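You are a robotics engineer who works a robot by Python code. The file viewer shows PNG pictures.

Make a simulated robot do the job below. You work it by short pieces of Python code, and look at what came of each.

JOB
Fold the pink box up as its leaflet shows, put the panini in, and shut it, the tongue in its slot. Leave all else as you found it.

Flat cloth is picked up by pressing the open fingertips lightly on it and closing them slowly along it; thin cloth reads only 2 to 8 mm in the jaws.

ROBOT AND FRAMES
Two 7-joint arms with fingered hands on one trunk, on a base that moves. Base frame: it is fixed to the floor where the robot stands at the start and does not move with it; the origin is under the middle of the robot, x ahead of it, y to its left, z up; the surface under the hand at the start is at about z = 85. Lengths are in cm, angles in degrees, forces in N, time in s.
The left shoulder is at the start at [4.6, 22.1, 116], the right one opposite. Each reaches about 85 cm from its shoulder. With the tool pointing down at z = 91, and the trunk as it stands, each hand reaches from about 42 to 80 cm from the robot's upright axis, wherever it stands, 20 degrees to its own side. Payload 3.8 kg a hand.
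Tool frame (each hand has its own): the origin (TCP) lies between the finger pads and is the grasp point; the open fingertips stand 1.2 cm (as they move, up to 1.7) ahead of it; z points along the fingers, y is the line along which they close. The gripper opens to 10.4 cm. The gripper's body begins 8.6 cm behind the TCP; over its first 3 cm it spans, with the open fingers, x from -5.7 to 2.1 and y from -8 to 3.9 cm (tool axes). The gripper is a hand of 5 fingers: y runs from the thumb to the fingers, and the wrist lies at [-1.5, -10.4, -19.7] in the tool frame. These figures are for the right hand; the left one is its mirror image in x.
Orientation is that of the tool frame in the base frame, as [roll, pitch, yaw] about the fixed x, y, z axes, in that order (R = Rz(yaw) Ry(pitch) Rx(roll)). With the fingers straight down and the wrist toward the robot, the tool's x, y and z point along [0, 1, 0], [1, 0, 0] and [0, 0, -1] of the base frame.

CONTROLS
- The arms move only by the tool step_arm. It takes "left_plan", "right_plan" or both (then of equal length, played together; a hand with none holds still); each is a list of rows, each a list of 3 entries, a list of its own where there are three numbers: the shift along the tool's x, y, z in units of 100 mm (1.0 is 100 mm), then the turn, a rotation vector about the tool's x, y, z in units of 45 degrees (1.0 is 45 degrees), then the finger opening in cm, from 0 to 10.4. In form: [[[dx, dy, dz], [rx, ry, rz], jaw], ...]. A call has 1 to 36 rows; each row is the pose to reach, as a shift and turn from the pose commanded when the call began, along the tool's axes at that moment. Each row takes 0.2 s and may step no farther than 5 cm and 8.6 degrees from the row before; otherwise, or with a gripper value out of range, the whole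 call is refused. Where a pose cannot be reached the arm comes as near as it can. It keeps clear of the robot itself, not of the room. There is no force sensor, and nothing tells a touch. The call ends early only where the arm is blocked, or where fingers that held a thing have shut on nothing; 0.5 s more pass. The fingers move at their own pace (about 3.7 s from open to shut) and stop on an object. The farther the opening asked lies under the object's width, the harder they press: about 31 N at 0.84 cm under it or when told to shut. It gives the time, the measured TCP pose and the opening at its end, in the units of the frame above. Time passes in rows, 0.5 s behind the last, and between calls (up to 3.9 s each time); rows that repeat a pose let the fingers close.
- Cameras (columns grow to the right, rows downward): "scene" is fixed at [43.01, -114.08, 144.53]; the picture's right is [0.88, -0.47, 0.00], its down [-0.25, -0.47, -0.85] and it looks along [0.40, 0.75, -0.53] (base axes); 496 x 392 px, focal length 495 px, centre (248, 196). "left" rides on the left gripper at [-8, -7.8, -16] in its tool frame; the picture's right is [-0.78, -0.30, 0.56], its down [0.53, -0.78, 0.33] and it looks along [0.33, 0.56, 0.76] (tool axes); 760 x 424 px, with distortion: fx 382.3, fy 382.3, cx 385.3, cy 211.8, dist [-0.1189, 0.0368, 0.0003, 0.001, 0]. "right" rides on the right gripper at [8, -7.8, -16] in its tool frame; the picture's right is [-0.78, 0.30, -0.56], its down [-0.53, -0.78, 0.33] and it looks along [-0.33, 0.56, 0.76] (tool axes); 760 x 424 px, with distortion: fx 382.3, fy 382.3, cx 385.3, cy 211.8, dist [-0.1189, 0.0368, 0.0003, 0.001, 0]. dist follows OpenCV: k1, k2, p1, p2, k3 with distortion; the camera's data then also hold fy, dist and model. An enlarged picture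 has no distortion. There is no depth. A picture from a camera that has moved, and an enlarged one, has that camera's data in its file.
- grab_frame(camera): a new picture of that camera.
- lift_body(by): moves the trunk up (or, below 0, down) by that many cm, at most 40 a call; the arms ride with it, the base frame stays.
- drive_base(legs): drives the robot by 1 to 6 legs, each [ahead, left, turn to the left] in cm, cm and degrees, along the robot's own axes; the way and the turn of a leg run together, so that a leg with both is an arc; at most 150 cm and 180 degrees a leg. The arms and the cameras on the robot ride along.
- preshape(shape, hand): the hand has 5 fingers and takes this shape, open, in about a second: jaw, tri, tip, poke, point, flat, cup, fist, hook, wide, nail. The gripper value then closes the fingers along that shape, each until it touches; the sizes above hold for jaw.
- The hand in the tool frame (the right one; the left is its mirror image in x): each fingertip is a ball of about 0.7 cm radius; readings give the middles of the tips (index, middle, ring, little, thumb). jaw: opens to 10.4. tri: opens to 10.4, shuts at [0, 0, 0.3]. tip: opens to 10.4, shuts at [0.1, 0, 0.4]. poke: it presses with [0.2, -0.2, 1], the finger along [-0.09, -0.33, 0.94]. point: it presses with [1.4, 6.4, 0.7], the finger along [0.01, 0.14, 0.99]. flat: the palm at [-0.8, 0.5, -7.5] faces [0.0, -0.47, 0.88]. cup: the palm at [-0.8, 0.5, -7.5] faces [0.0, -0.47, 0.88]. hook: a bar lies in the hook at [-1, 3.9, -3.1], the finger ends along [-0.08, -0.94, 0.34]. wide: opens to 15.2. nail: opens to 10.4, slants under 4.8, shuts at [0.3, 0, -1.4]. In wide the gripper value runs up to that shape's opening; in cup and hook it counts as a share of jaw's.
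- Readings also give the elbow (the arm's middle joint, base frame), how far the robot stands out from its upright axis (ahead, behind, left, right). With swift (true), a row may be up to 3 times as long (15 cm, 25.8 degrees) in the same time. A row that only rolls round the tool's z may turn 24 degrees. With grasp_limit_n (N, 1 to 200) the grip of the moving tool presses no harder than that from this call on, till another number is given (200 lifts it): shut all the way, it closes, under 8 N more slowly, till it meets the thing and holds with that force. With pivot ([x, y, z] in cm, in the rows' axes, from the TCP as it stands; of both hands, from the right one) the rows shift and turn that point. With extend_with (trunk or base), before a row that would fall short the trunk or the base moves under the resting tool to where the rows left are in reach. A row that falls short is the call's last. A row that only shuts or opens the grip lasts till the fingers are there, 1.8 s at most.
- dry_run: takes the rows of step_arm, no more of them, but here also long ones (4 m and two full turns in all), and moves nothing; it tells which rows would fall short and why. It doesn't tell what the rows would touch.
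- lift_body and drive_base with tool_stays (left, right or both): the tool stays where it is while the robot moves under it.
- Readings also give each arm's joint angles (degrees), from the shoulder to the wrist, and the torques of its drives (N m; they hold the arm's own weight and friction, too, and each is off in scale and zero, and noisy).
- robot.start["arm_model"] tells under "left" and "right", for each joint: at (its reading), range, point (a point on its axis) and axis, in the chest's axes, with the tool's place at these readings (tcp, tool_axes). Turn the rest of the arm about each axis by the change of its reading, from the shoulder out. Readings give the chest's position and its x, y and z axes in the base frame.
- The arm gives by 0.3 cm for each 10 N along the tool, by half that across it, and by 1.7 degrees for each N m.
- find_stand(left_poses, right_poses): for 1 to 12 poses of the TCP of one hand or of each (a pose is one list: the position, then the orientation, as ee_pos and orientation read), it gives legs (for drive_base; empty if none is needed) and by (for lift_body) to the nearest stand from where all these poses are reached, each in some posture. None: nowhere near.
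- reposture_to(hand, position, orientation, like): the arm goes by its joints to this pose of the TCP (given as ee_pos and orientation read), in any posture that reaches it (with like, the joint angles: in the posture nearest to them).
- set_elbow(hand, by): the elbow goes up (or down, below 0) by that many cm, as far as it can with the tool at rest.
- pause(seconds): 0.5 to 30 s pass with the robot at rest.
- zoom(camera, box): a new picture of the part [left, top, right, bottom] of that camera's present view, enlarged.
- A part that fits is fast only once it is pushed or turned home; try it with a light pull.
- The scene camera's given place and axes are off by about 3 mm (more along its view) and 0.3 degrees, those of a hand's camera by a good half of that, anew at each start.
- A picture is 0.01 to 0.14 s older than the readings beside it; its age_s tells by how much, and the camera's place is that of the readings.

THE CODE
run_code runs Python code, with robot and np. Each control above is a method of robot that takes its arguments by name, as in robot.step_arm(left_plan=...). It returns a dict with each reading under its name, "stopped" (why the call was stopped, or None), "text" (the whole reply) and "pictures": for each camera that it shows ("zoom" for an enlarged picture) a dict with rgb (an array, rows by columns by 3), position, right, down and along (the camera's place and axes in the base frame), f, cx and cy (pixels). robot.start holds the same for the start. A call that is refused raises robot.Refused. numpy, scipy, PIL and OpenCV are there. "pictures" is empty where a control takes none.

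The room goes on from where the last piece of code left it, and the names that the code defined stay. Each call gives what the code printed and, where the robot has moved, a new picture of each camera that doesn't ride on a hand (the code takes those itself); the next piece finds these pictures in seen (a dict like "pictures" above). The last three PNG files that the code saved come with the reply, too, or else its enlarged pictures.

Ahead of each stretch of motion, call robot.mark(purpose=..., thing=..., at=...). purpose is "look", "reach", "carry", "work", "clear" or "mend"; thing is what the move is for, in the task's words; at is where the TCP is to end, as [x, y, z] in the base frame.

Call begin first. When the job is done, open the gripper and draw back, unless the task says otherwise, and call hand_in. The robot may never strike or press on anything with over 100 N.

Request:
begin()

```text
The code runs in /workdir/runs/start0.
t: 0.0
left_ee_pos: [48.04, 9.11, 98.53]
left_orientation: [-180.0, 0.1, 89.9]
left_gripper_width: 10.39
left_shape: jaw
left_fingertips: [[-0.67, 5.75, 0.28], [1.17, 5.91, 0.43], [2.81, 5.91, -0.04], [4.27, 5.72, -1.88], [0.03, -5.93, 0.22]]
left_joint angles: [38.5, 6.0, -23.9, 122.9, 3.4, -115.2, 25.8]
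left_joint torques: [11.29, -1.14, 2.55, 4.35, -0.22, 0.65, 0.06]
left_elbow: [22.1, 24.16, 92.42]
right_ee_pos: [48.12, -37.87, 106.79]
right_orientation: [180.0, 0.0, 90.0]
right_gripper_width: 10.36
right_shape: jaw
right_fingertips: [[0.58, 5.87, 0.3], [-1.1, 5.87, 0.38], [-2.77, 5.92, 0.0], [-4.37, 5.67, -1.97], [0.0, -5.83, 0.21]]
right_joint angles: [12.1, 101.5, 7.1, 114.3, 88.7, -62.8, 28.6]
right_joint torques: [7.73, 10.55, 7.49, -1.61, -0.3, 0.65, 0.01]
right_elbow: [7.29, -50.66, 122.53]
trunk travel left (down, up): [-23.7, 21.9]
robot x, y, heading: [0.02, -0.1, 0.2]
stands out: [55.7, 31.6, 30.5, 57.7]
chest position: [0.8, -0.09, 116.48]
chest axes: [[0.9919, 0.0, -0.1271], [0.0, 1.0, 0.0001], [0.1271, -0.0001, 0.9919]]
at 0 s; pictures: scene
```

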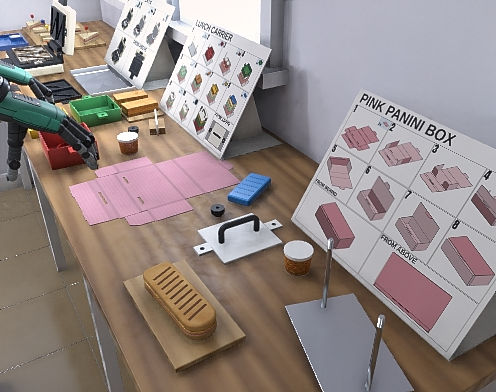

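```python
from PIL import Image
import json
print(robot.start.keys())
print(robot.start['arm_model'])
def save(p,name):
    Image.fromarray(np.asarray(p['rgb']).astype(np.uint8)).save(name)
r=robot.zoom(camera='scene',box=[290,80,496,260]); p=r['pictures']['zoom']; print(p['rgb'].shape,{k:v for k,v in p.items() if k!='rgb'}); save(p,'a.png')
r=robot.zoom(camera='scene',box=[290,180,496,360]); save(r['pictures']['zoom'],'b.png')
r=robot.zoom(camera='scene',box=[60,130,250,250]); save(r['pictures']['zoom'],'c.png')
```

```text
dict_keys(['stopped', 'text', 't', 'left_ee_pos', 'left_orientation', 'left_gripper_width', 'left_shape', 'left_fingertips', 'left_joint angles', 'left_joint torques', 'left_elbow', 'right_ee_pos', 'right_orientation', 'right_gripper_width', 'right_shape', 'right_fingertips', 'right_joint angles', 'right_joint torques', 'right_elbow', 'trunk travel left (down, up)', 'robot x, y, heading', 'stands out', 'chest position', 'chest axes', 'pictures', 'arm_model'])
{'left': {'at': [38.53, 5.97, -23.85, 122.89, 3.42, -115.17, 25.82], 'range': [[-66.0, 170.0], [-23.0, 147.0], [-147.0, 147.0], [2.0, 144.0], [-164.0, 164.0], [-115.0, 115.0], [-172.0, 172.0]], 'point': [[3.97, 15.22, 0.02], [3.97, 22.12, 0.02], [9.4, 23.03, -6.79], [24.26, 23.97, -21.11], [30.0, 19.44, -13.01], [36.38, 10.65, 6.47], [40.22, 10.65, 2.53]], 'axis': [[0.0, -1.0, 0.0001], [0.7822, 0.0, 0.6231], [-0.6197, -0.104, 0.7779], [-0.257, -0.9097, -0.3263], [-0.2862, 0.3941, -0.8734], [-0.3117, -0.9002, -0.3041], [-0.6984, 0.0, 0.7157]], 'slides': [False, False, False, False, False, False, False], 'tcp': [49.24, 9.15, -11.77], 'tool_axes': [[-0.0001, 1.0, -0.0001], [0.9919, 0.0002, 0.127], [0.127, -0.0001, -0.9919]]}, 'right': {'at': [12.14, 101.51, 7.14, 114.27, 88.67, -62.81, 28.55], 'range':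 [[-66.0, 170.0], [-23.0, 147.0], [-147.0, 147.0], [2.0, 144.0], [-164.0, 164.0], [-115.0, 115.0], [-172.0, 172.0]], 'point': [[3.97, -15.2, 0.02], [3.97, -22.1, 0.03], [3.6, -30.68, 1.74], [5.54, -50.64, 6.69], [15.79, -48.79, 9.91], [35.38, -39.3, 14.79], [39.22, -39.3, 10.86]], 'axis': [[0.0, -1.0, 0.0001], [-0.9776, 0.0, -0.2105], [-0.042, -0.9799, 0.1952], [-0.3261, 0.1981, 0.9243], [0.8782, 0.4253, 0.2187], [0.3422, -0.8783, 0.334], [0.6985, -0.0001, -0.7156]], 'slides': [False, False, False, False, False, False, False], 'tcp': [48.25, -37.8, -3.44], 'tool_axes': [[-0.0001, 1.0, -0.0002], [0.9919, 0.0001, 0.1271], [0.1271, -0.0002, -0.9919]]}}
(392, 496, 3) {'position': array([  43.01, -114.08,  144.53]), 'right': array([ 0.883 , -0.4694,  0.    ]), 'down': array([-0.2503, -0.4709, -0.8459]), 'along': array([ 0.397 ,  0.7469, -0.5333]), 'f': 1078.9, 'cx': -44.1, 'cy': 252.6, 'age_s': 0.087}
at 0 s; pictures: a.png, b.png, c.png
```

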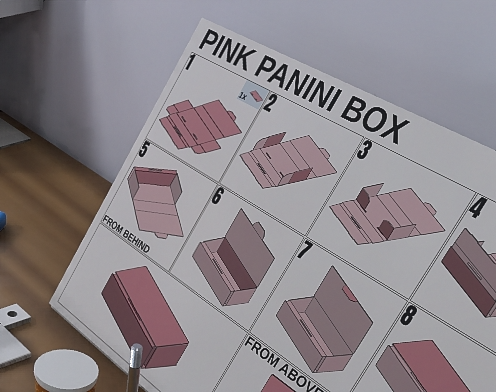

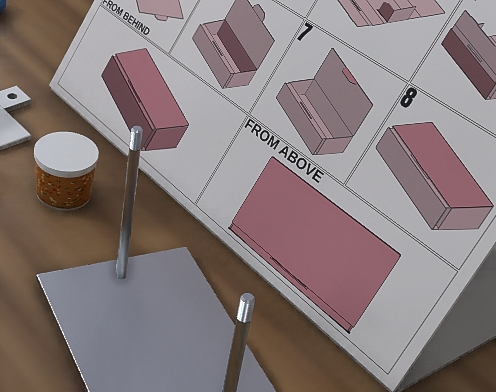

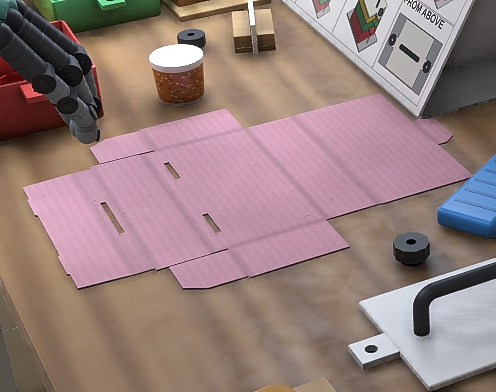

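```python
def zoom(cam,box):
    return robot.zoom(camera=cam,box=box)['pictures']['zoom']
def tile(ps,n=2):
    ims=[np.asarray(p['rgb'] if isinstance(p,dict) else p).astype(np.uint8) for p in ps]
    h=max(i.shape[0] for i in ims); w=max(i.shape[1] for i in ims)
    rows=(len(ims)+n-1)//n
    o=np.zeros((rows*h,n*w,3),np.uint8)
    for k,i in enumerate(ims):
        o[(k//n)*h:(k//n)*h+i.shape[0],(k%n)*w:(k%n)*w+i.shape[1]]=i
    return Image.fromarray(o)
def zb(cx,cy,w=64): 
    h=w*392/496
    return [cx-w/2,cy-h/2,cx+w/2,cy+h/2]
ps=[zoom('scene',zb(*c)) for c in [(360,136),(402,155),(446,176),(464,203)]]
tile(ps).save('a.png')
ps=[zoom('scene',zb(*c)) for c in [(340,173),(375,200,70),(418,228,76),(458,260,76)]]
tile(ps).save('b.png')
pl=robot.grab_frame(camera='left')['pictures']['left']; pr=robot.grab_frame(camera='right')['pictures']['right']
tile([pl,pr],1).save('c.png')
```

```text
at 0 s; pictures: a.png, b.png, c.png
```

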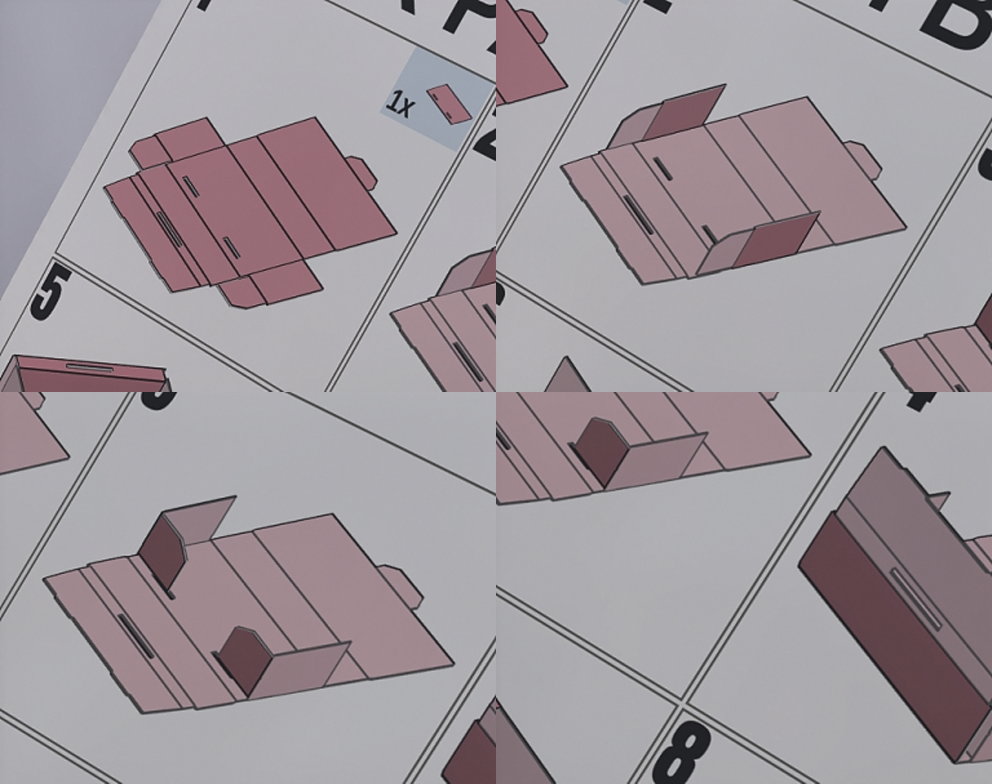

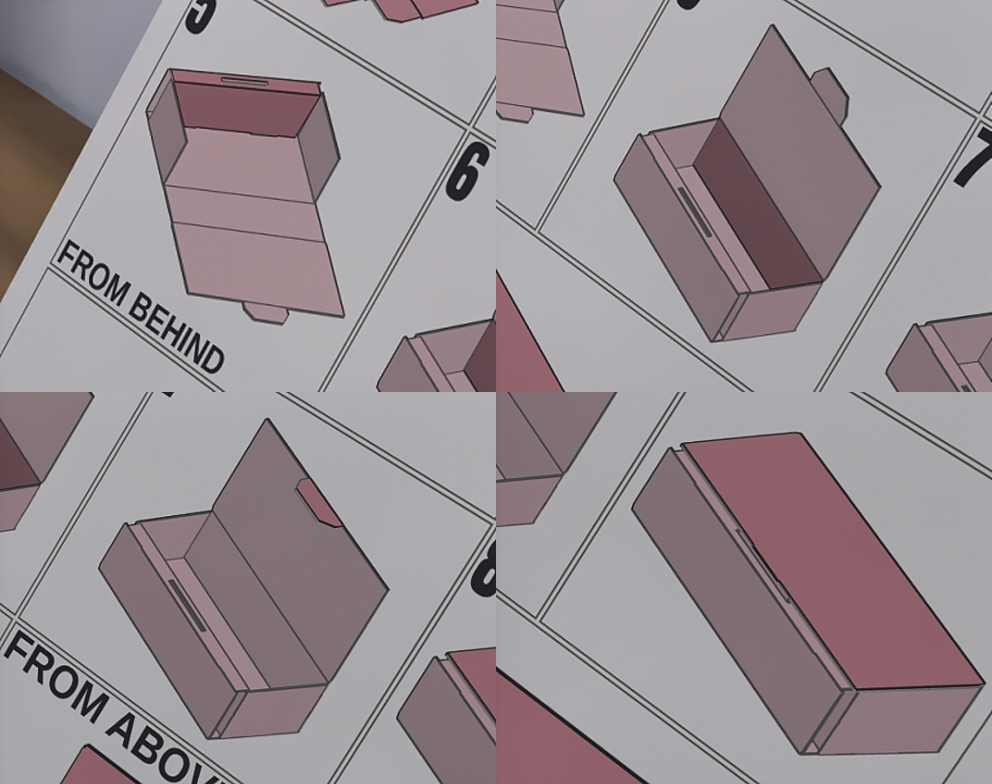

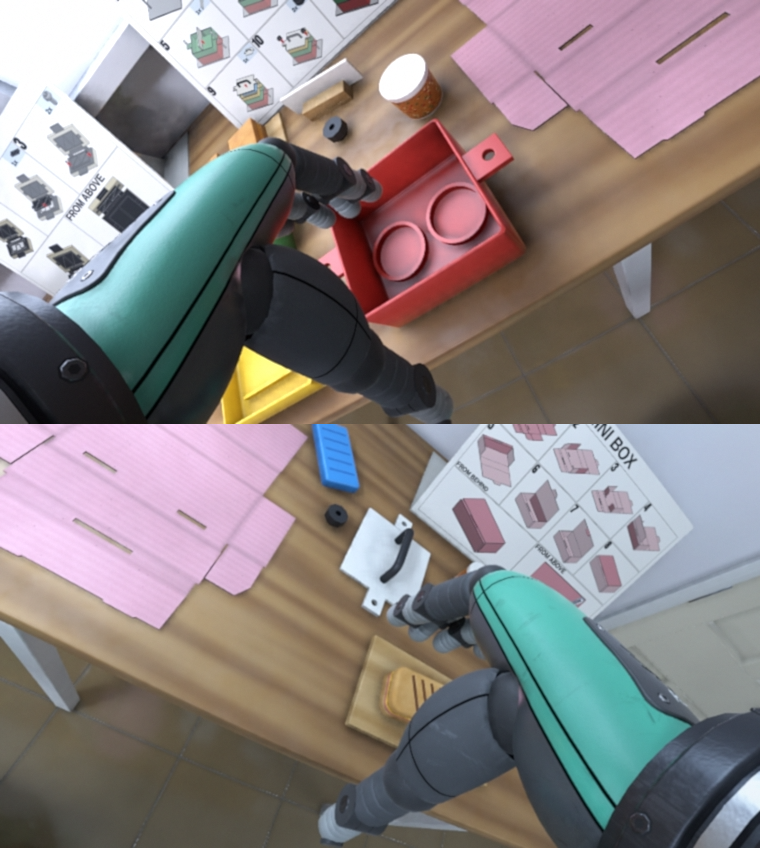

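```python
import cv2
from scipy.spatial.transform import Rotation as Rot
from PIL import ImageDraw
def proj(p,X):
    X=np.asarray(X,float); d=X-np.asarray(p['position'])
    x=d@np.asarray(p['right']); y=d@np.asarray(p['down']); z=d@np.asarray(p['along'])
    x=x/z;y=y/z
    if p.get('dist') is not None:
        k1,k2,p1,p2,k3=p['dist']; r2=x*x+y*y; g=1+k1*r2+k2*r2*r2+k3*r2**3
        x,y=x*g+2*p1*x*y+p2*(r2+2*x*x), y*g+p1*(r2+2*y*y)+2*p2*x*y
    return np.stack([p['f']*x+p['cx'],p.get('fy',p['f'])*y+p['cy']],-1)
def ray(p,u,v):
    if p.get('dist') is not None:
        K=np.array([[p['f'],0,p['cx']],[0,p.get('fy',p['f']),p['cy']],[0,0,1]])
        x,y=cv2.undistortPoints(np.array([[[u,v]]],float),K,np.array(p['dist'],float))[0,0]
    else: x,y=(u-p['cx'])/p['f'],(v-p['cy'])/p['f']
    d=x*np.asarray(p['right'])+y*np.asarray(p['down'])+np.asarray(p['along'])
    return np.asarray(p['position'],float),d/np.linalg.norm(d)
def onz(p,u,v,z):
    o,d=ray(p,u,v); return o+d*(z-o[2])/d[2]
def tri(obs):
    A=np.zeros((3,3));b=np.zeros(3);rs=[]
    for p,u,v in obs:
        o,d=ray(p,u,v); M=np.eye(3)-np.outer(d,d);A+=M;b+=M@o;rs.append((o,M))
    X=np.linalg.solve(A,b); return X,[float(np.linalg.norm(M@(X-o))) for o,M in rs]
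def ortho(p,xr,yr,z,s=20,grid=5):
    # image: up = +x, right = -y
    ys=np.arange(yr[1],yr[0],-1/s); xs=np.arange(xr[1],xr[0],-1/s)
    Y,X=np.meshgrid(ys,xs); P=np.stack([X,Y,np.full_like(X,z)],-1)
    ps=p if isinstance(p,list) else [p]
    out=np.zeros(X.shape+(3,),np.uint8)
    for q in ps:
        uv=proj(q,P).astype(np.float32)
        rgb=np.asarray(q['rgb']).astype(np.uint8)
        im=cv2.remap(rgb,uv[...,0]-0.5,uv[...,1]-0.5,cv2.INTER_CUBIC)
        m=(uv[...,0]>2)&(uv[...,1]>2)&(uv[...,0]<rgb.shape[1]-2)&(uv[...,1]<rgb.shape[0]-2)&((P-q['position'])@q['along']>0)
        out[m]=im[m]
    I=Image.fromarray(out); D=ImageDraw.Draw(I,'RGBA')
    if grid:
        for x in np.arange(np.ceil(xr[0]/grid)*grid,xr[1],grid):
            v=(xr[1]-x)*s; D.line([0,v,I.width,v],fill=(0,255,255,70)); D.text((2,v),'%g'%x,fill=(255,255,0))
        for y in np.arange(np.ceil(yr[0]/grid)*grid,yr[1],grid):
            u=(yr[1]-y)*s; D.line([u,0,u,I.height],fill=(0,255,255,70)); D.text((u+2,2),'%g'%y,fill=(255,255,0))
    return I
print({k:v for k,v in pl.items() if k!='rgb'});print({k:v for k,v in pr.items() if k!='rgb'})
ps0=robot.grab_frame(camera='scene')['pictures']['scene']
zs=[ps0]+[zoom('scene',zb(cx,cy,84)) for cx in (100,170,240) for cy in (150,205)]
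ortho(zs,(40,100),(-45,15),85,16).save('a.png')
ortho(pl,(40,100),(-45,15),85,16).save('b.png')
ortho(pr,(40,100),(-45,15),85,16).save('c.png')
```

```text
{'position': array([ 40.31,   1.  , 114.59]), 'right': array([-0.2961, -0.7767, -0.5559]), 'down': array([-0.7764,  0.5347, -0.3336]), 'along': array([ 0.5564,  0.3328, -0.7614]), 'f': 382.3, 'cx': 385.3, 'cy': 211.8, 'fy': 382.3, 'dist': array([-0.1189,  0.0368,  0.0003,  0.001 ,  0.    ]), 'model': 'radial', 'age_s': 0.108}
{'position': array([ 40.4 , -29.94, 122.88]), 'right': array([ 0.2965, -0.7762,  0.5565]), 'down': array([-0.7765, -0.5351, -0.3327]), 'along': array([ 0.5561, -0.3334, -0.7614]), 'f': 382.3, 'cx': 385.3, 'cy': 211.8, 'fy': 382.3, 'dist': array([-0.1189,  0.0368,  0.0003,  0.001 ,  0.    ]), 'model': 'radial', 'age_s': 0.095}
at 0 s; pictures: a.png, b.png, c.png
```

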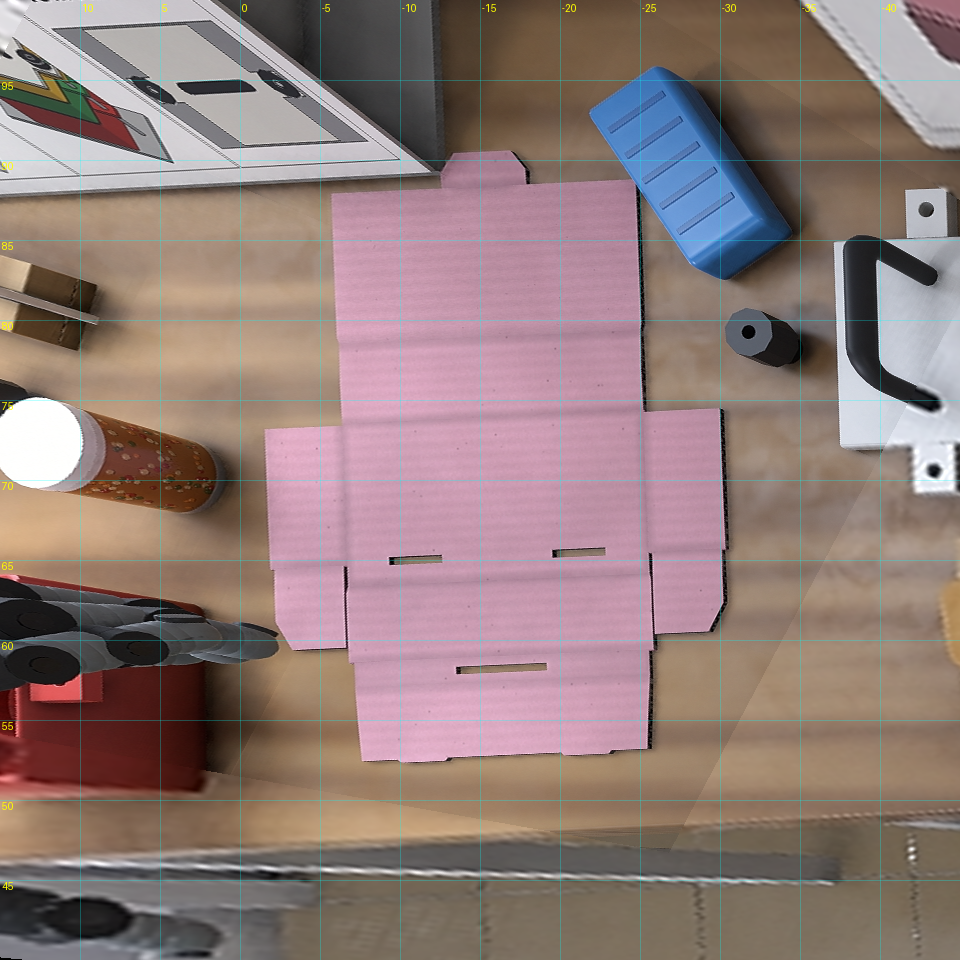

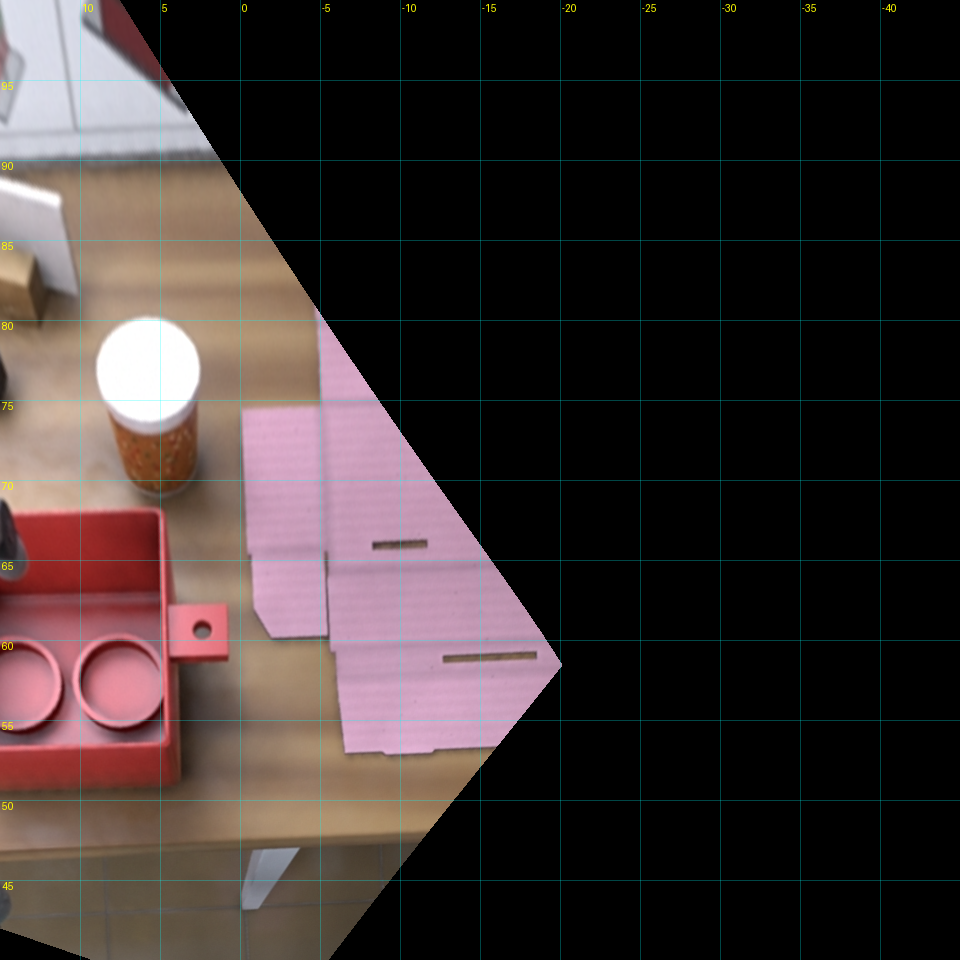

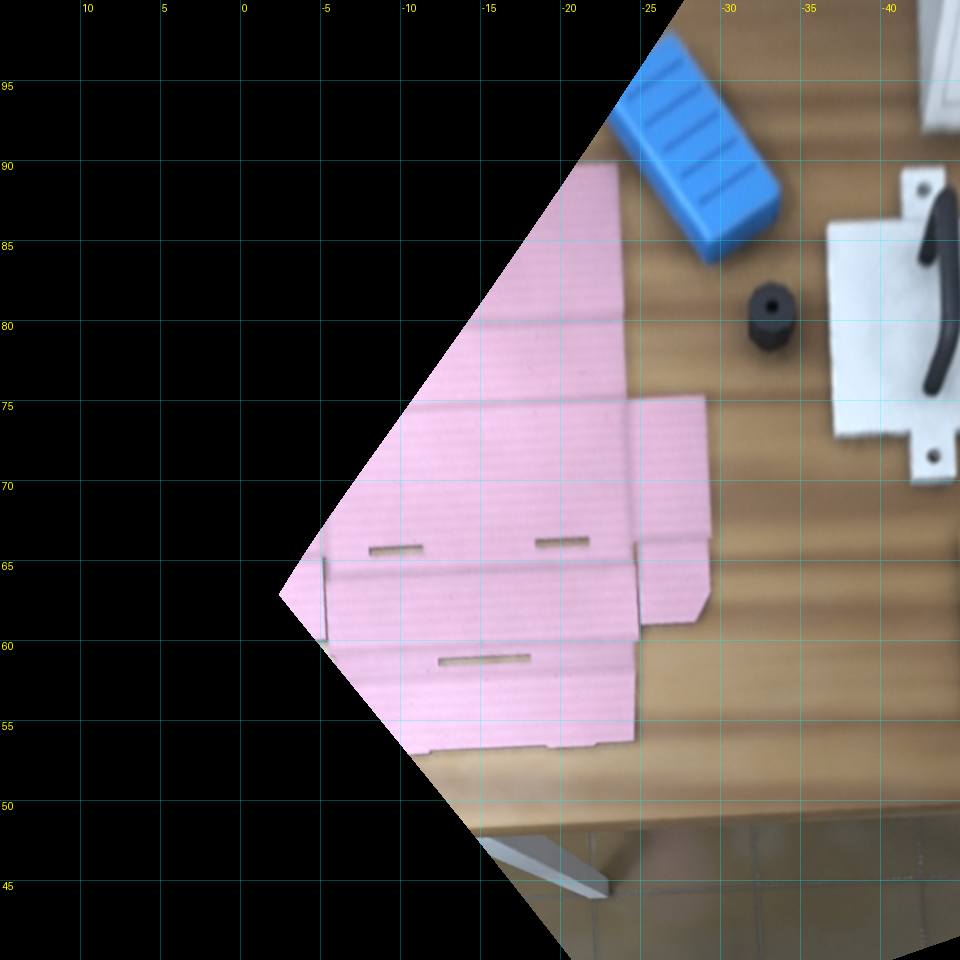

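```python
ps=[zoom('scene',zb(*c)) for c in [(100,212,60),(150,215,60),(195,200,60),(232,180,60)]]
tile(ps).save('a.png')
def zh(cx,cy,w=150):
    h=w*424/760
    return [cx-w/2,cy-h/2,cx+w/2,cy+h/2]
ps=[zoom('right',zh(*c)) for c in [(245,125,200),(130,165,200)]]
tile(ps,1).save('b.png')
ps=[zoom('left',zh(*c)) for c in [(520,80,200),(660,110,200)]]
tile(ps,1).save('c.png')
```

```text
at 0 s; pictures: a.png, b.png, c.png
```

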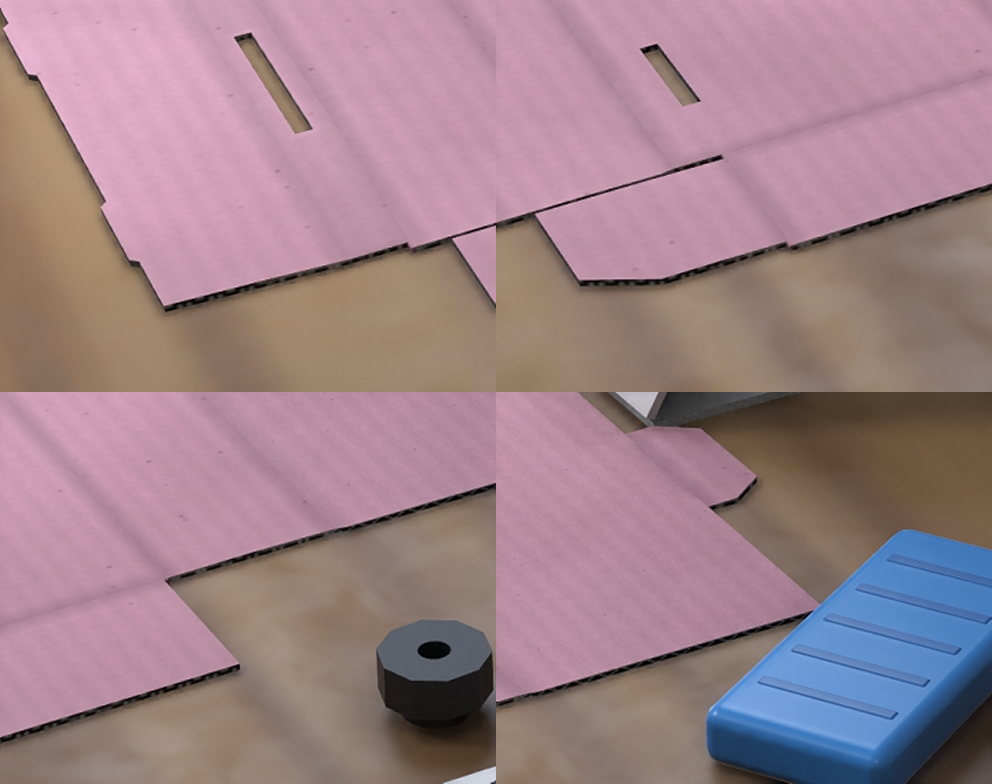

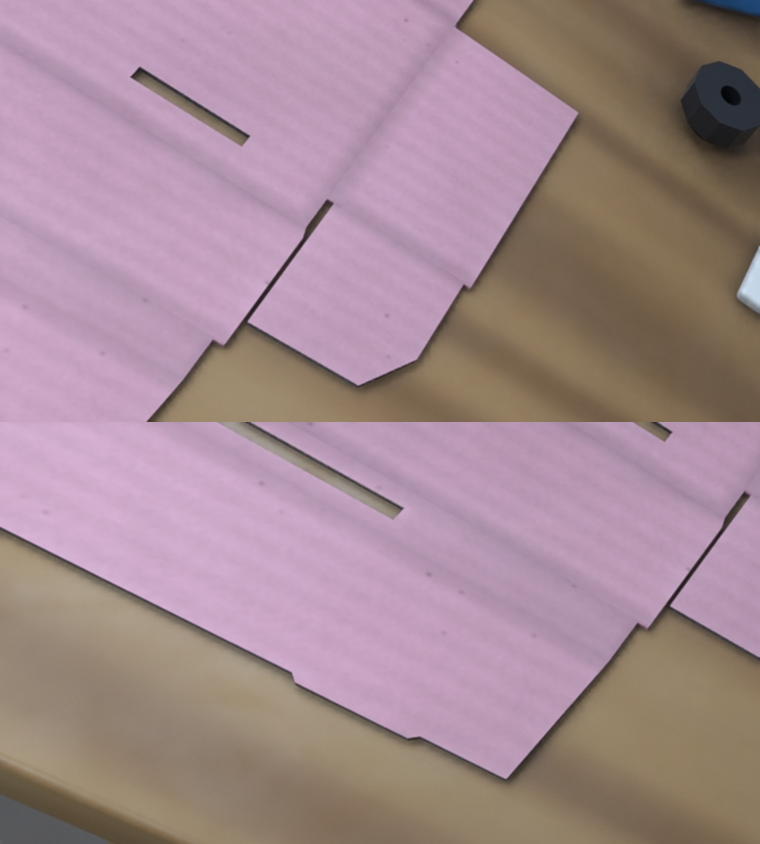

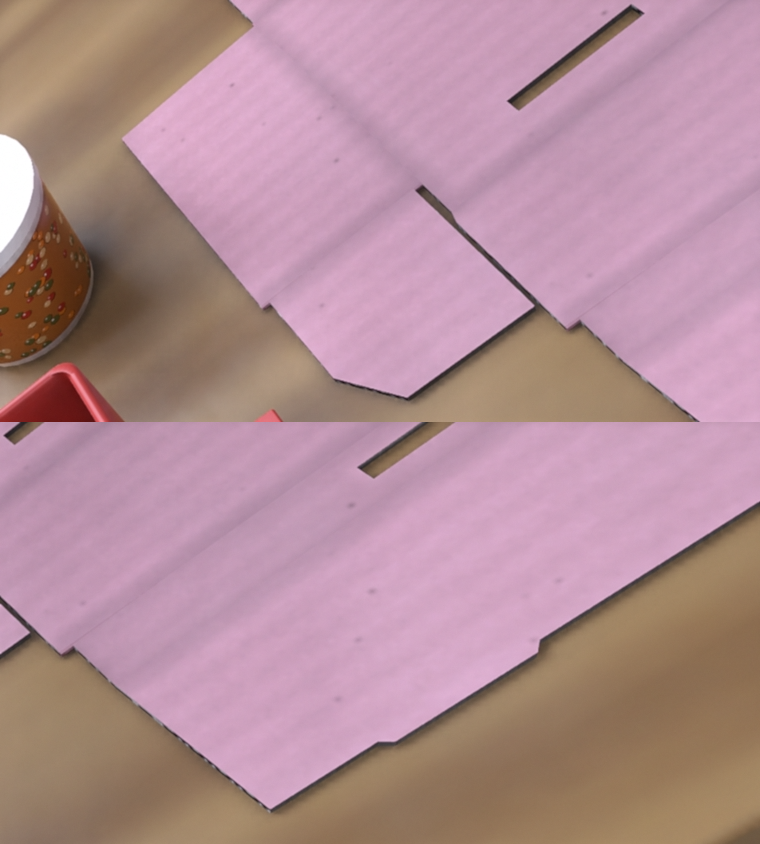

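```python
zr0=[pr]+[zoom('right',zh(cx,cy,160)) for cx in (80,230) for cy in (45,125,200)]
zl0=[pl]+[zoom('left',zh(cx,cy,160)) for cx in (525,680) for cy in (45,125)]
ortho(zr0,(51,77),(-31,1),85.15,36,1).save('a.png')
ortho(zl0,(51,77),(-31,1),85.15,36,1).save('b.png')
ortho(zs,(51,93),(-32,0),85.15,28,1).save('c.png')
```

```text
at 0 s; pictures: a.png, b.png, c.png
```

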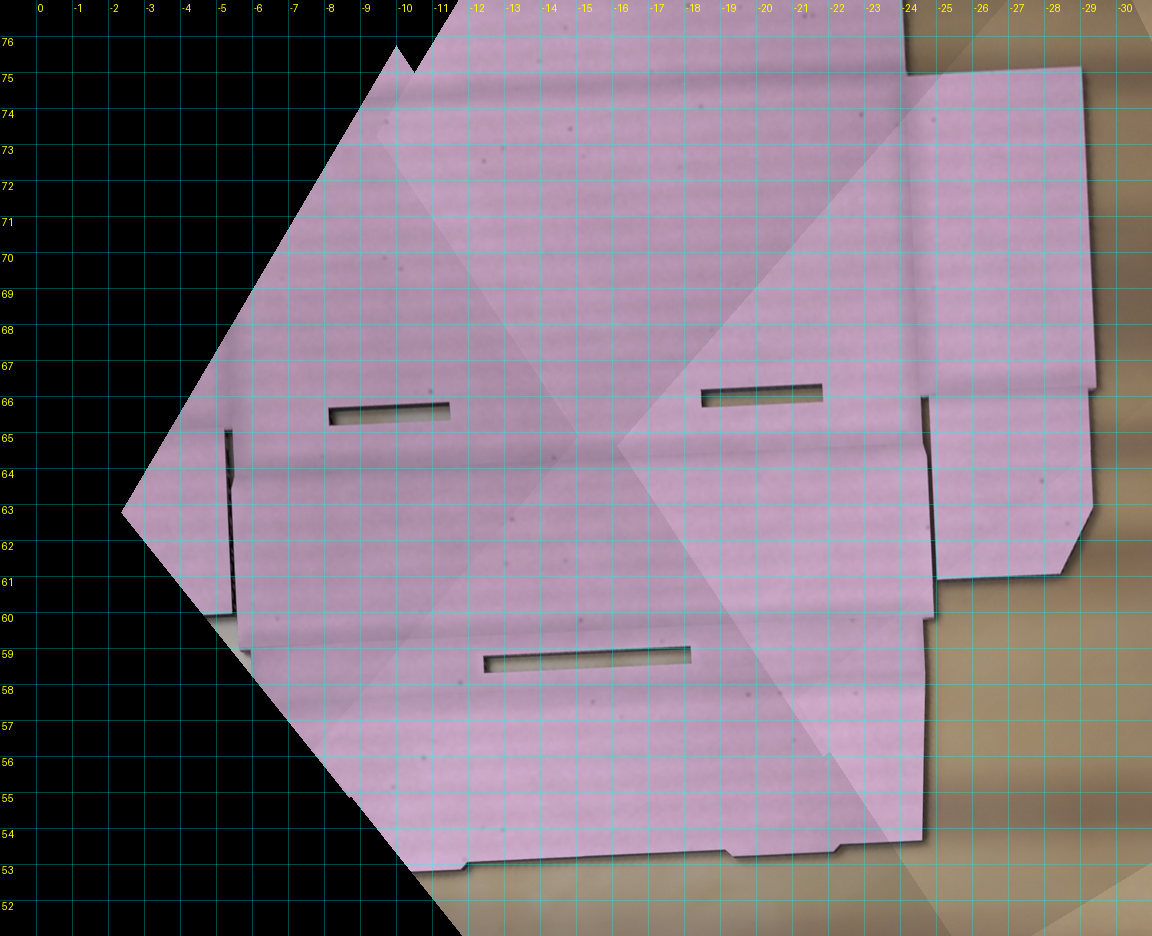

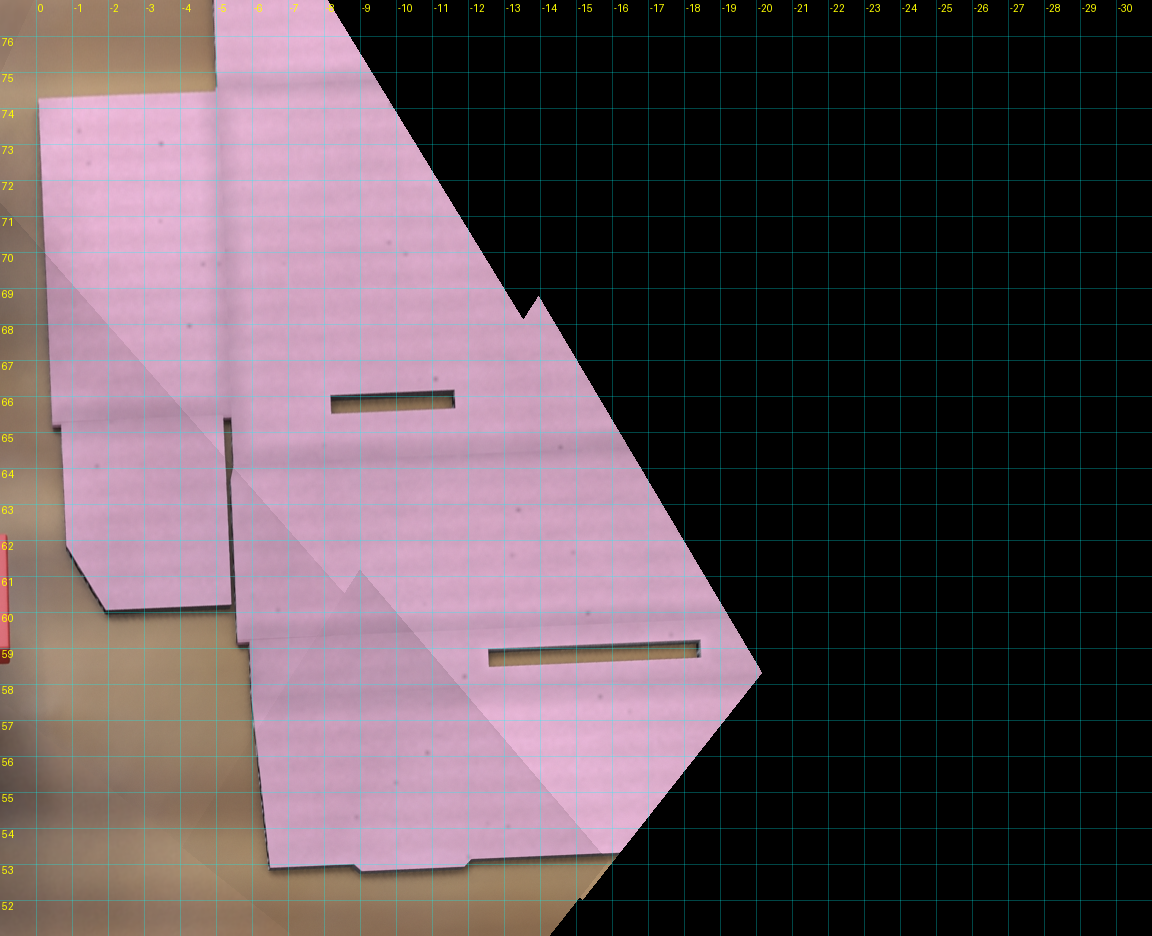

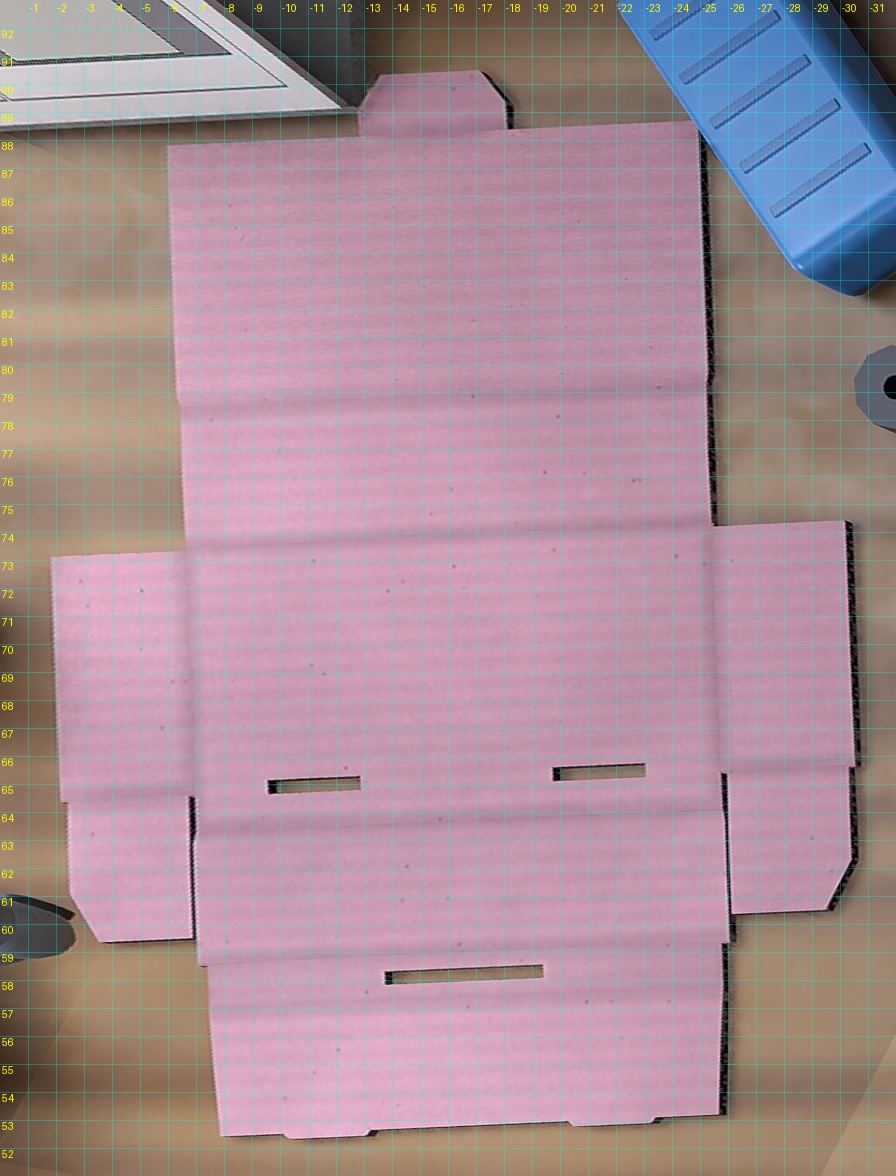

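```python
ps=[zoom('scene',zb(*c)) for c in [(80,145,60),(55,135,110),(20,165,40),(182,305,140)]]
tile(ps).save('a.png')
ps=[zoom('right',zh(*c)) for c in [(435,190,160),(360,385,130)]]
tile(ps,1).save('b.png')
ps=[zoom('left',zh(*c)) for c in [(335,190,160),(410,385,130)]]
tile(ps,1).save('c.png')
import inspect
print([m for m in dir(robot) if not m.startswith('_')])
```

```text
['Refused', 'start']
at 0 s; pictures: a.png, b.png, c.png
```

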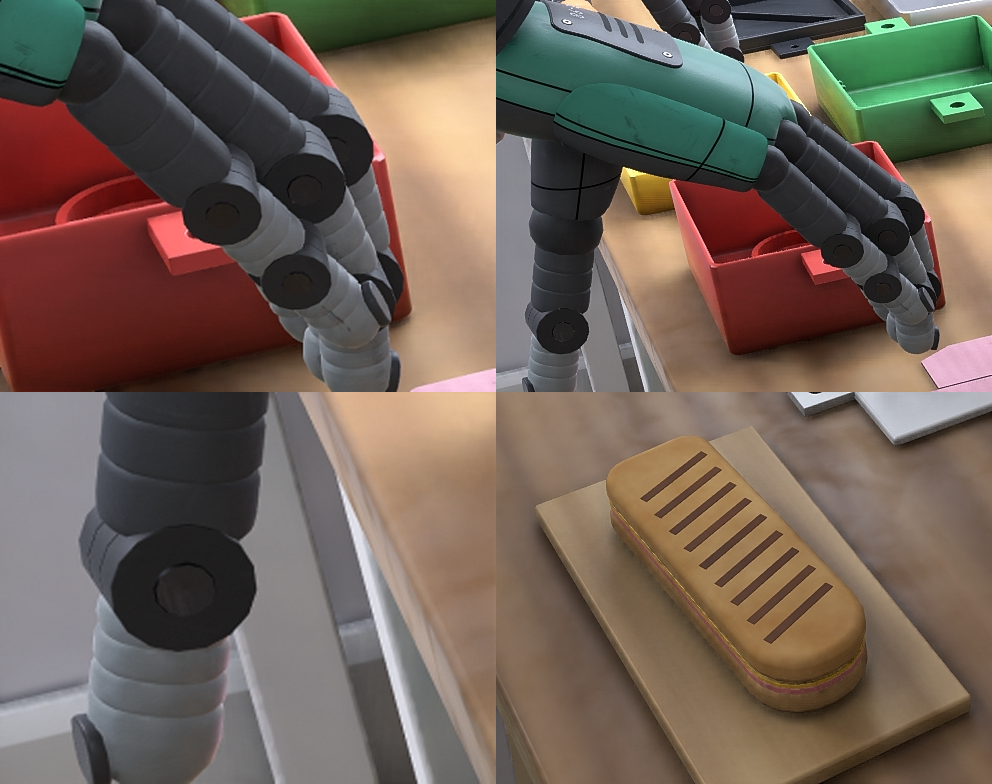

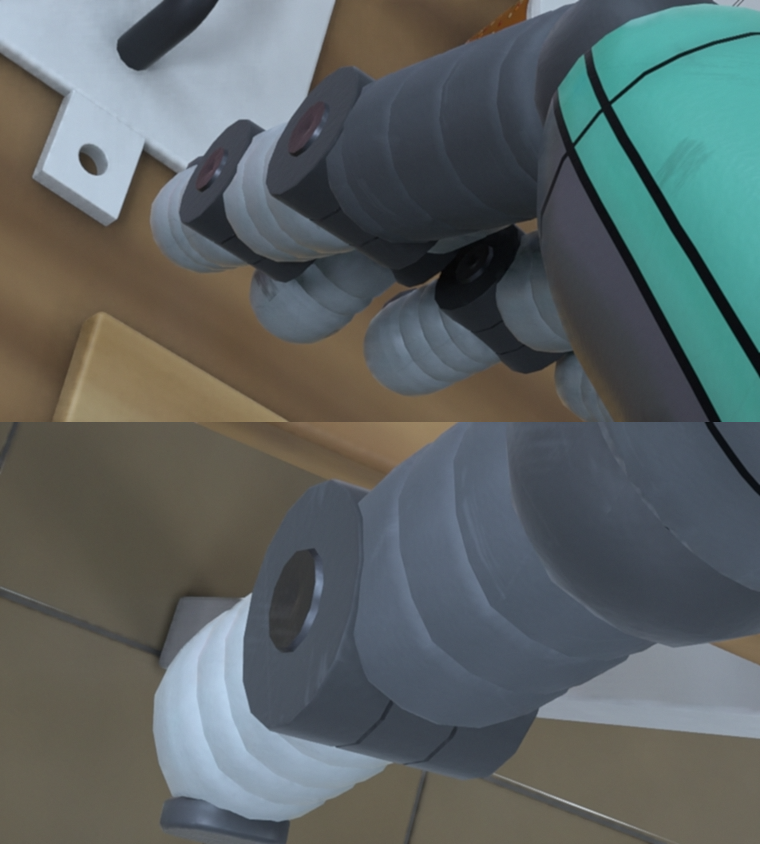

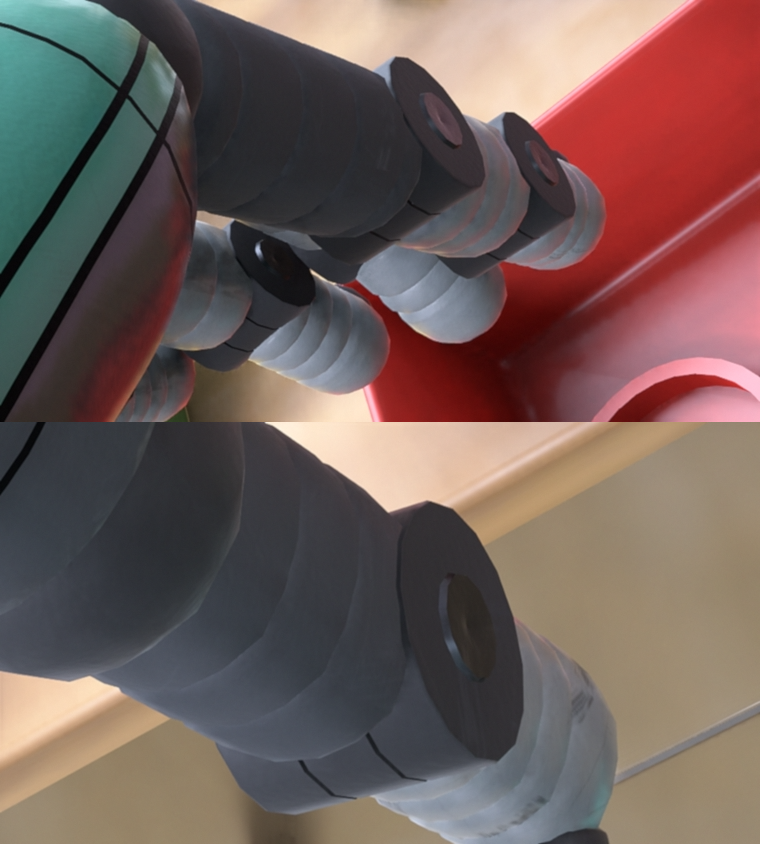

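```python
import time
from scipy.optimize import least_squares
np.set_printoptions(precision=2,suppress=True,linewidth=170)
# feature points from the orthos (px) -> world
def o2w(u,v,xr,yr,s,z=85.15): return np.array([xr[1]-v/s,yr[1]-u/s,z])
Rr=lambda u,v:o2w(u,v,(51,77),(-31,1),36); Ss=lambda u,v:o2w(u,v,(51,93),(-32,0),28)
print('leg',onz(pr,68,287,0),onz(pl,642,318,0))
print('table edge',onz(pr,0,163,85),onz(pr,350,356,85),onz(pl,760,176,85))
AM=robot.start['arm_model']
def fk(h,q):
    m=AM[h]; R=np.eye(3); t=np.zeros(3); pts=[]
    for i in range(7):
        a=np.array(m['axis'][i]); a=a/np.linalg.norm(a); p=np.array(m['point'][i])
        pts.append(R@p+t)
        Ri=Rot.from_rotvec(a*np.radians(q[i]-m['at'][i])).as_matrix()
        t=R@(p-Ri@p)+t; R=R@Ri
    return R@np.array(m['tcp'])+t, R@np.array(m['tool_axes']).T, np.array(pts)
S=robot.start
C=np.array(S['chest axes']).T; c0=np.array(S['chest position'])
for h in('left','right'):
    p,R,pts=fk(h,S[h+'_joint angles']); print(C@p+c0,(C@R).T, S[h+'_ee_pos'])
ortho([ps0,zoom('scene',zb(182,305,150))],(45,80),(-80,-40),86,20,5).save('a.png')
ortho(pr,(45,80),(-80,-40),86,20,5).save('b.png')
save(zoom('right',zh(570,95,300)),'c.png')
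```

```text
leg [51.85 -6.8   0.  ] [51.06 -4.65  0.  ]
table edge [ 49.93 -12.72  85.  ] [ 49.66 -48.68  85.  ] [ 47.45 -11.4   85.  ]
[48.12  9.07 98.51] [[ 0.  1.  0.]
 [ 1. -0. -0.]
 [-0.  0. -1.]] [48.04, 9.11, 98.53]
[ 48.2  -37.86 106.86] [[ 0.  1.  0.]
 [ 1. -0. -0.]
 [-0.  0. -1.]] [48.12, -37.87, 106.79]
at 0 s; pictures: a.png, b.png, c.png
```

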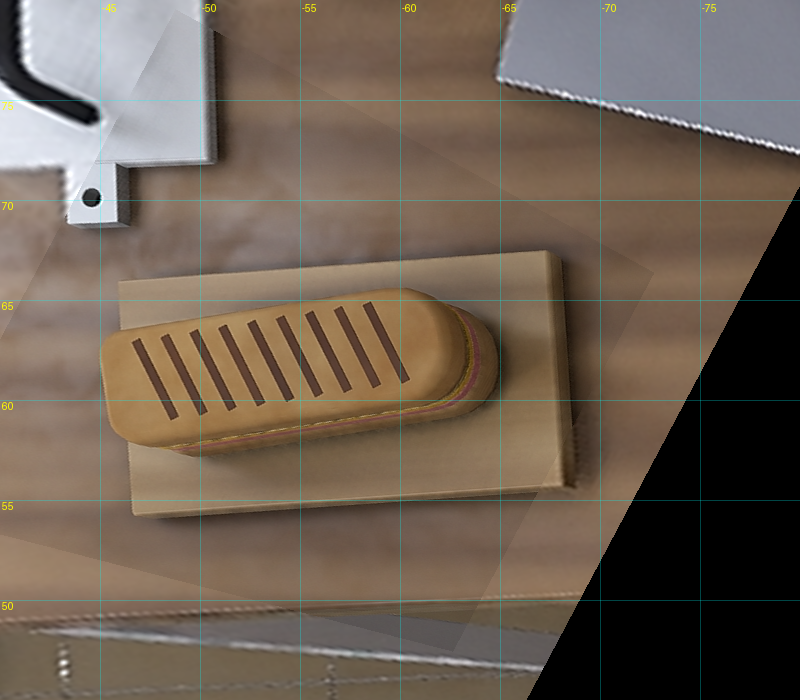

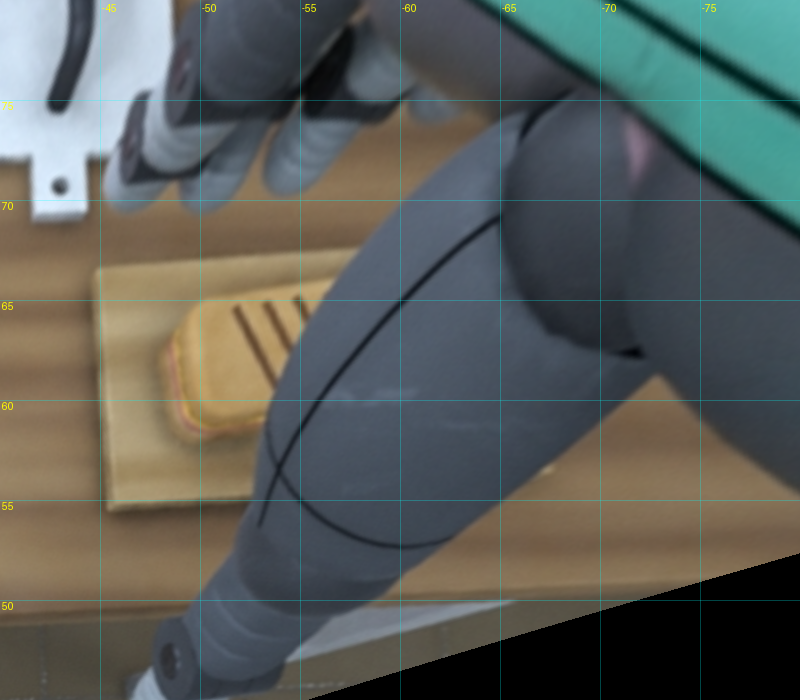

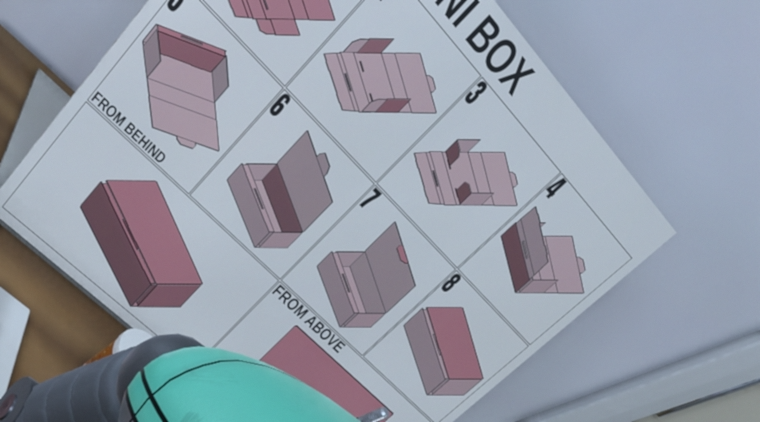

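```python
R0=np.array([[0,1,0],[1,0,0],[0,0,-1.]]).T
def Rz(a): return Rot.from_euler('z',a,degrees=True).as_matrix()
def Rx(a): return Rot.from_euler('x',a,degrees=True).as_matrix()
def Ry(a): return Rot.from_euler('y',a,degrees=True).as_matrix()
BOX={'o':np.array([64.2,-15.1,85.0]),'yaw':2.6}
def B(u,v,w): return BOX['o']+Rz(BOX['yaw'])@np.array([u,v,w],float)
def toB(X): return (np.asarray(X,float)-BOX['o'])@Rz(BOX['yaw'])
def Rt(yaw,pitch=0,roll=0):
    # yaw about vertical (rel. box), pitch>0: tool z tips toward tool +y ; roll>0: tool z tips toward tool +x
    return Rz(yaw+BOX['yaw'])@R0@Ry(roll)@Rx(-pitch)
def rpy(R): return [float(a) for a in Rot.from_matrix(R).as_euler('xyz',degrees=True)]
def frpy(o): return Rot.from_euler('xyz',o,degrees=True).as_matrix()
def ik(h,p,R,c,Cm,q0=None,n=6):
    m=AM[h]; lo,hi=np.array(m['range']).T
    pc=Cm.T@(p-c); Rc=Cm.T@R; best=None
    rng=np.random.default_rng(0)
    qn=np.array([35,55,-10,90,40,-60,20.]) if q0 is None else np.array(q0,float)
    for k in range(n):
        qi=np.clip(qn+(0 if k==0 else rng.normal(0,35,7)),lo+3,hi-3)
        def f(q):
            a,b,_=fk(h,q); return np.r_[a-pc,20*Rot.from_matrix(b.T@Rc).as_rotvec(),0.002*(q-qn)]
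        s=least_squares(f,qi,bounds=(lo+2,hi-2),max_nfev=40)
        e=np.linalg.norm(s.fun[:6])
        if best is None or e<best[0]: best=(e,s.x)
        if e<0.05:break
    return best
poses=[('side',B(5,-12,0),Rt(90)),('side tilt',B(5,-12,0),Rt(90,20)),('over',B(5,-3,3),Rt(90)),('hold',B(5,0,0),Rt(60)),('front',B(-9,-3,0),Rt(0,15)),('front',B(-9,-3,0),Rt(0,0)),('pinch',B(1,-5,3),Rt(0)),('high',B(1,-5,13),Rt(0)),('lid',B(23,-6,0),Rt(0)),('lidside',B(20,-7,0),Rt(90)),('pan',np.array([61,-56,88]),Rt(5))]
for ah,dz in [(6,0),(11,0),(11,8)]:
    print(ah,dz)
    c=np.array([ah+0.8,-17.5,116.5+dz]); Cm=Rz(2.6)@C
    for n,p,R in poses:
        e,q=ik('right',p,R,c,Cm,n=2); print('  ',n,round(e,2),np.round(q))
```

```text
6 0
   side 0.01 [ 70.   7. -22.  34.  60. -90. -83.]
   side tilt 0.14 [  76.    8.  -13.   12.   71.  -89. -100.]
   over 0.01 [ 73.  -1. -24.  33.  58. -87. -75.]
   hold 0.0 [ 60.   6. -36.  58.  52. -71. -34.]
   front 0.0 [ 27.  20. -47. 118. -11. -82.  51.]
   front 0.0 [ 40.  21. -49. 112.  10. -93.  52.]
   pinch 0.0 [ 50.  15. -42.  92.  15. -87.  41.]
   high 0.0 [ 66.  19. -47.  94.  28. -95.  46.]
   lid 4.85 [ 82.  -8. -49.  11.  30. -39.  24.]
   lidside 9.36 [ 83.   0. -49.  11.  84. -61. -90.]
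   pan 0.0 [ 19.  61.  -6. 100.  58. -65.   7.]
11 0
   side 0.0 [ 57.  18. -28.  62.  69. -91. -70.]
   side tilt 0.0 [ 53.  15. -15.  55.  78. -92. -82.]
   over 0.0 [ 61.   9. -32.  62.  66. -89. -61.]
   hold 0.0 [ 54.  13. -40.  77.  53. -72. -25.]
   front 0.0 [ 21.  22. -50. 126. -17. -86.  52.]
   front 0.01 [ 35.  23. -51. 121.   7. -97.  56.]
   pinch 0.0 [ 44.  18. -43. 104.  13. -92.  44.]
   high 0.0 [  59.   19.  -44.  106.   24. -103.   47.]
   lid 1.16 [ 81. -10. -30.  11.  13. -47.  22.]
   lidside 5.95 [ 84.   1. -54.  11.  89. -67. -89.]
   pan 0.0 [  2.  55.  13. 111.  55. -70.   6.]
11 8
   side 0.0 [ 54.  14. -28.  52.  65. -84. -79.]
   side tilt 0.01 [ 53.  11. -12.  39.  73. -88. -95.]
   over 0.0 [ 57.   7. -32.  54.  63. -82. -70.]
   hold 0.0 [ 49.  11. -41.  68.  51. -64. -31.]
   front 0.0 [ 13.  21. -49. 117. -24. -73.  56.]
   front 0.0 [ 23.  20. -48. 113.  -4. -85.  51.]
   pinch 0.0 [ 41.  21. -49.  98.  11. -80.  50.]
   high 0.0 [ 47.  17. -42. 105.  14. -95.  44.]
   lid 2.74 [ 74.  -9. -46.  11.  23. -37.  27.]
   lidside 7.24 [ 76.  -1. -36.  11.  72. -61. -94.]
   pan 0.0 [ -2.  60.   2. 105.  54. -53.   9.]
at 0 s; pictures: none, as the robot has not moved
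```

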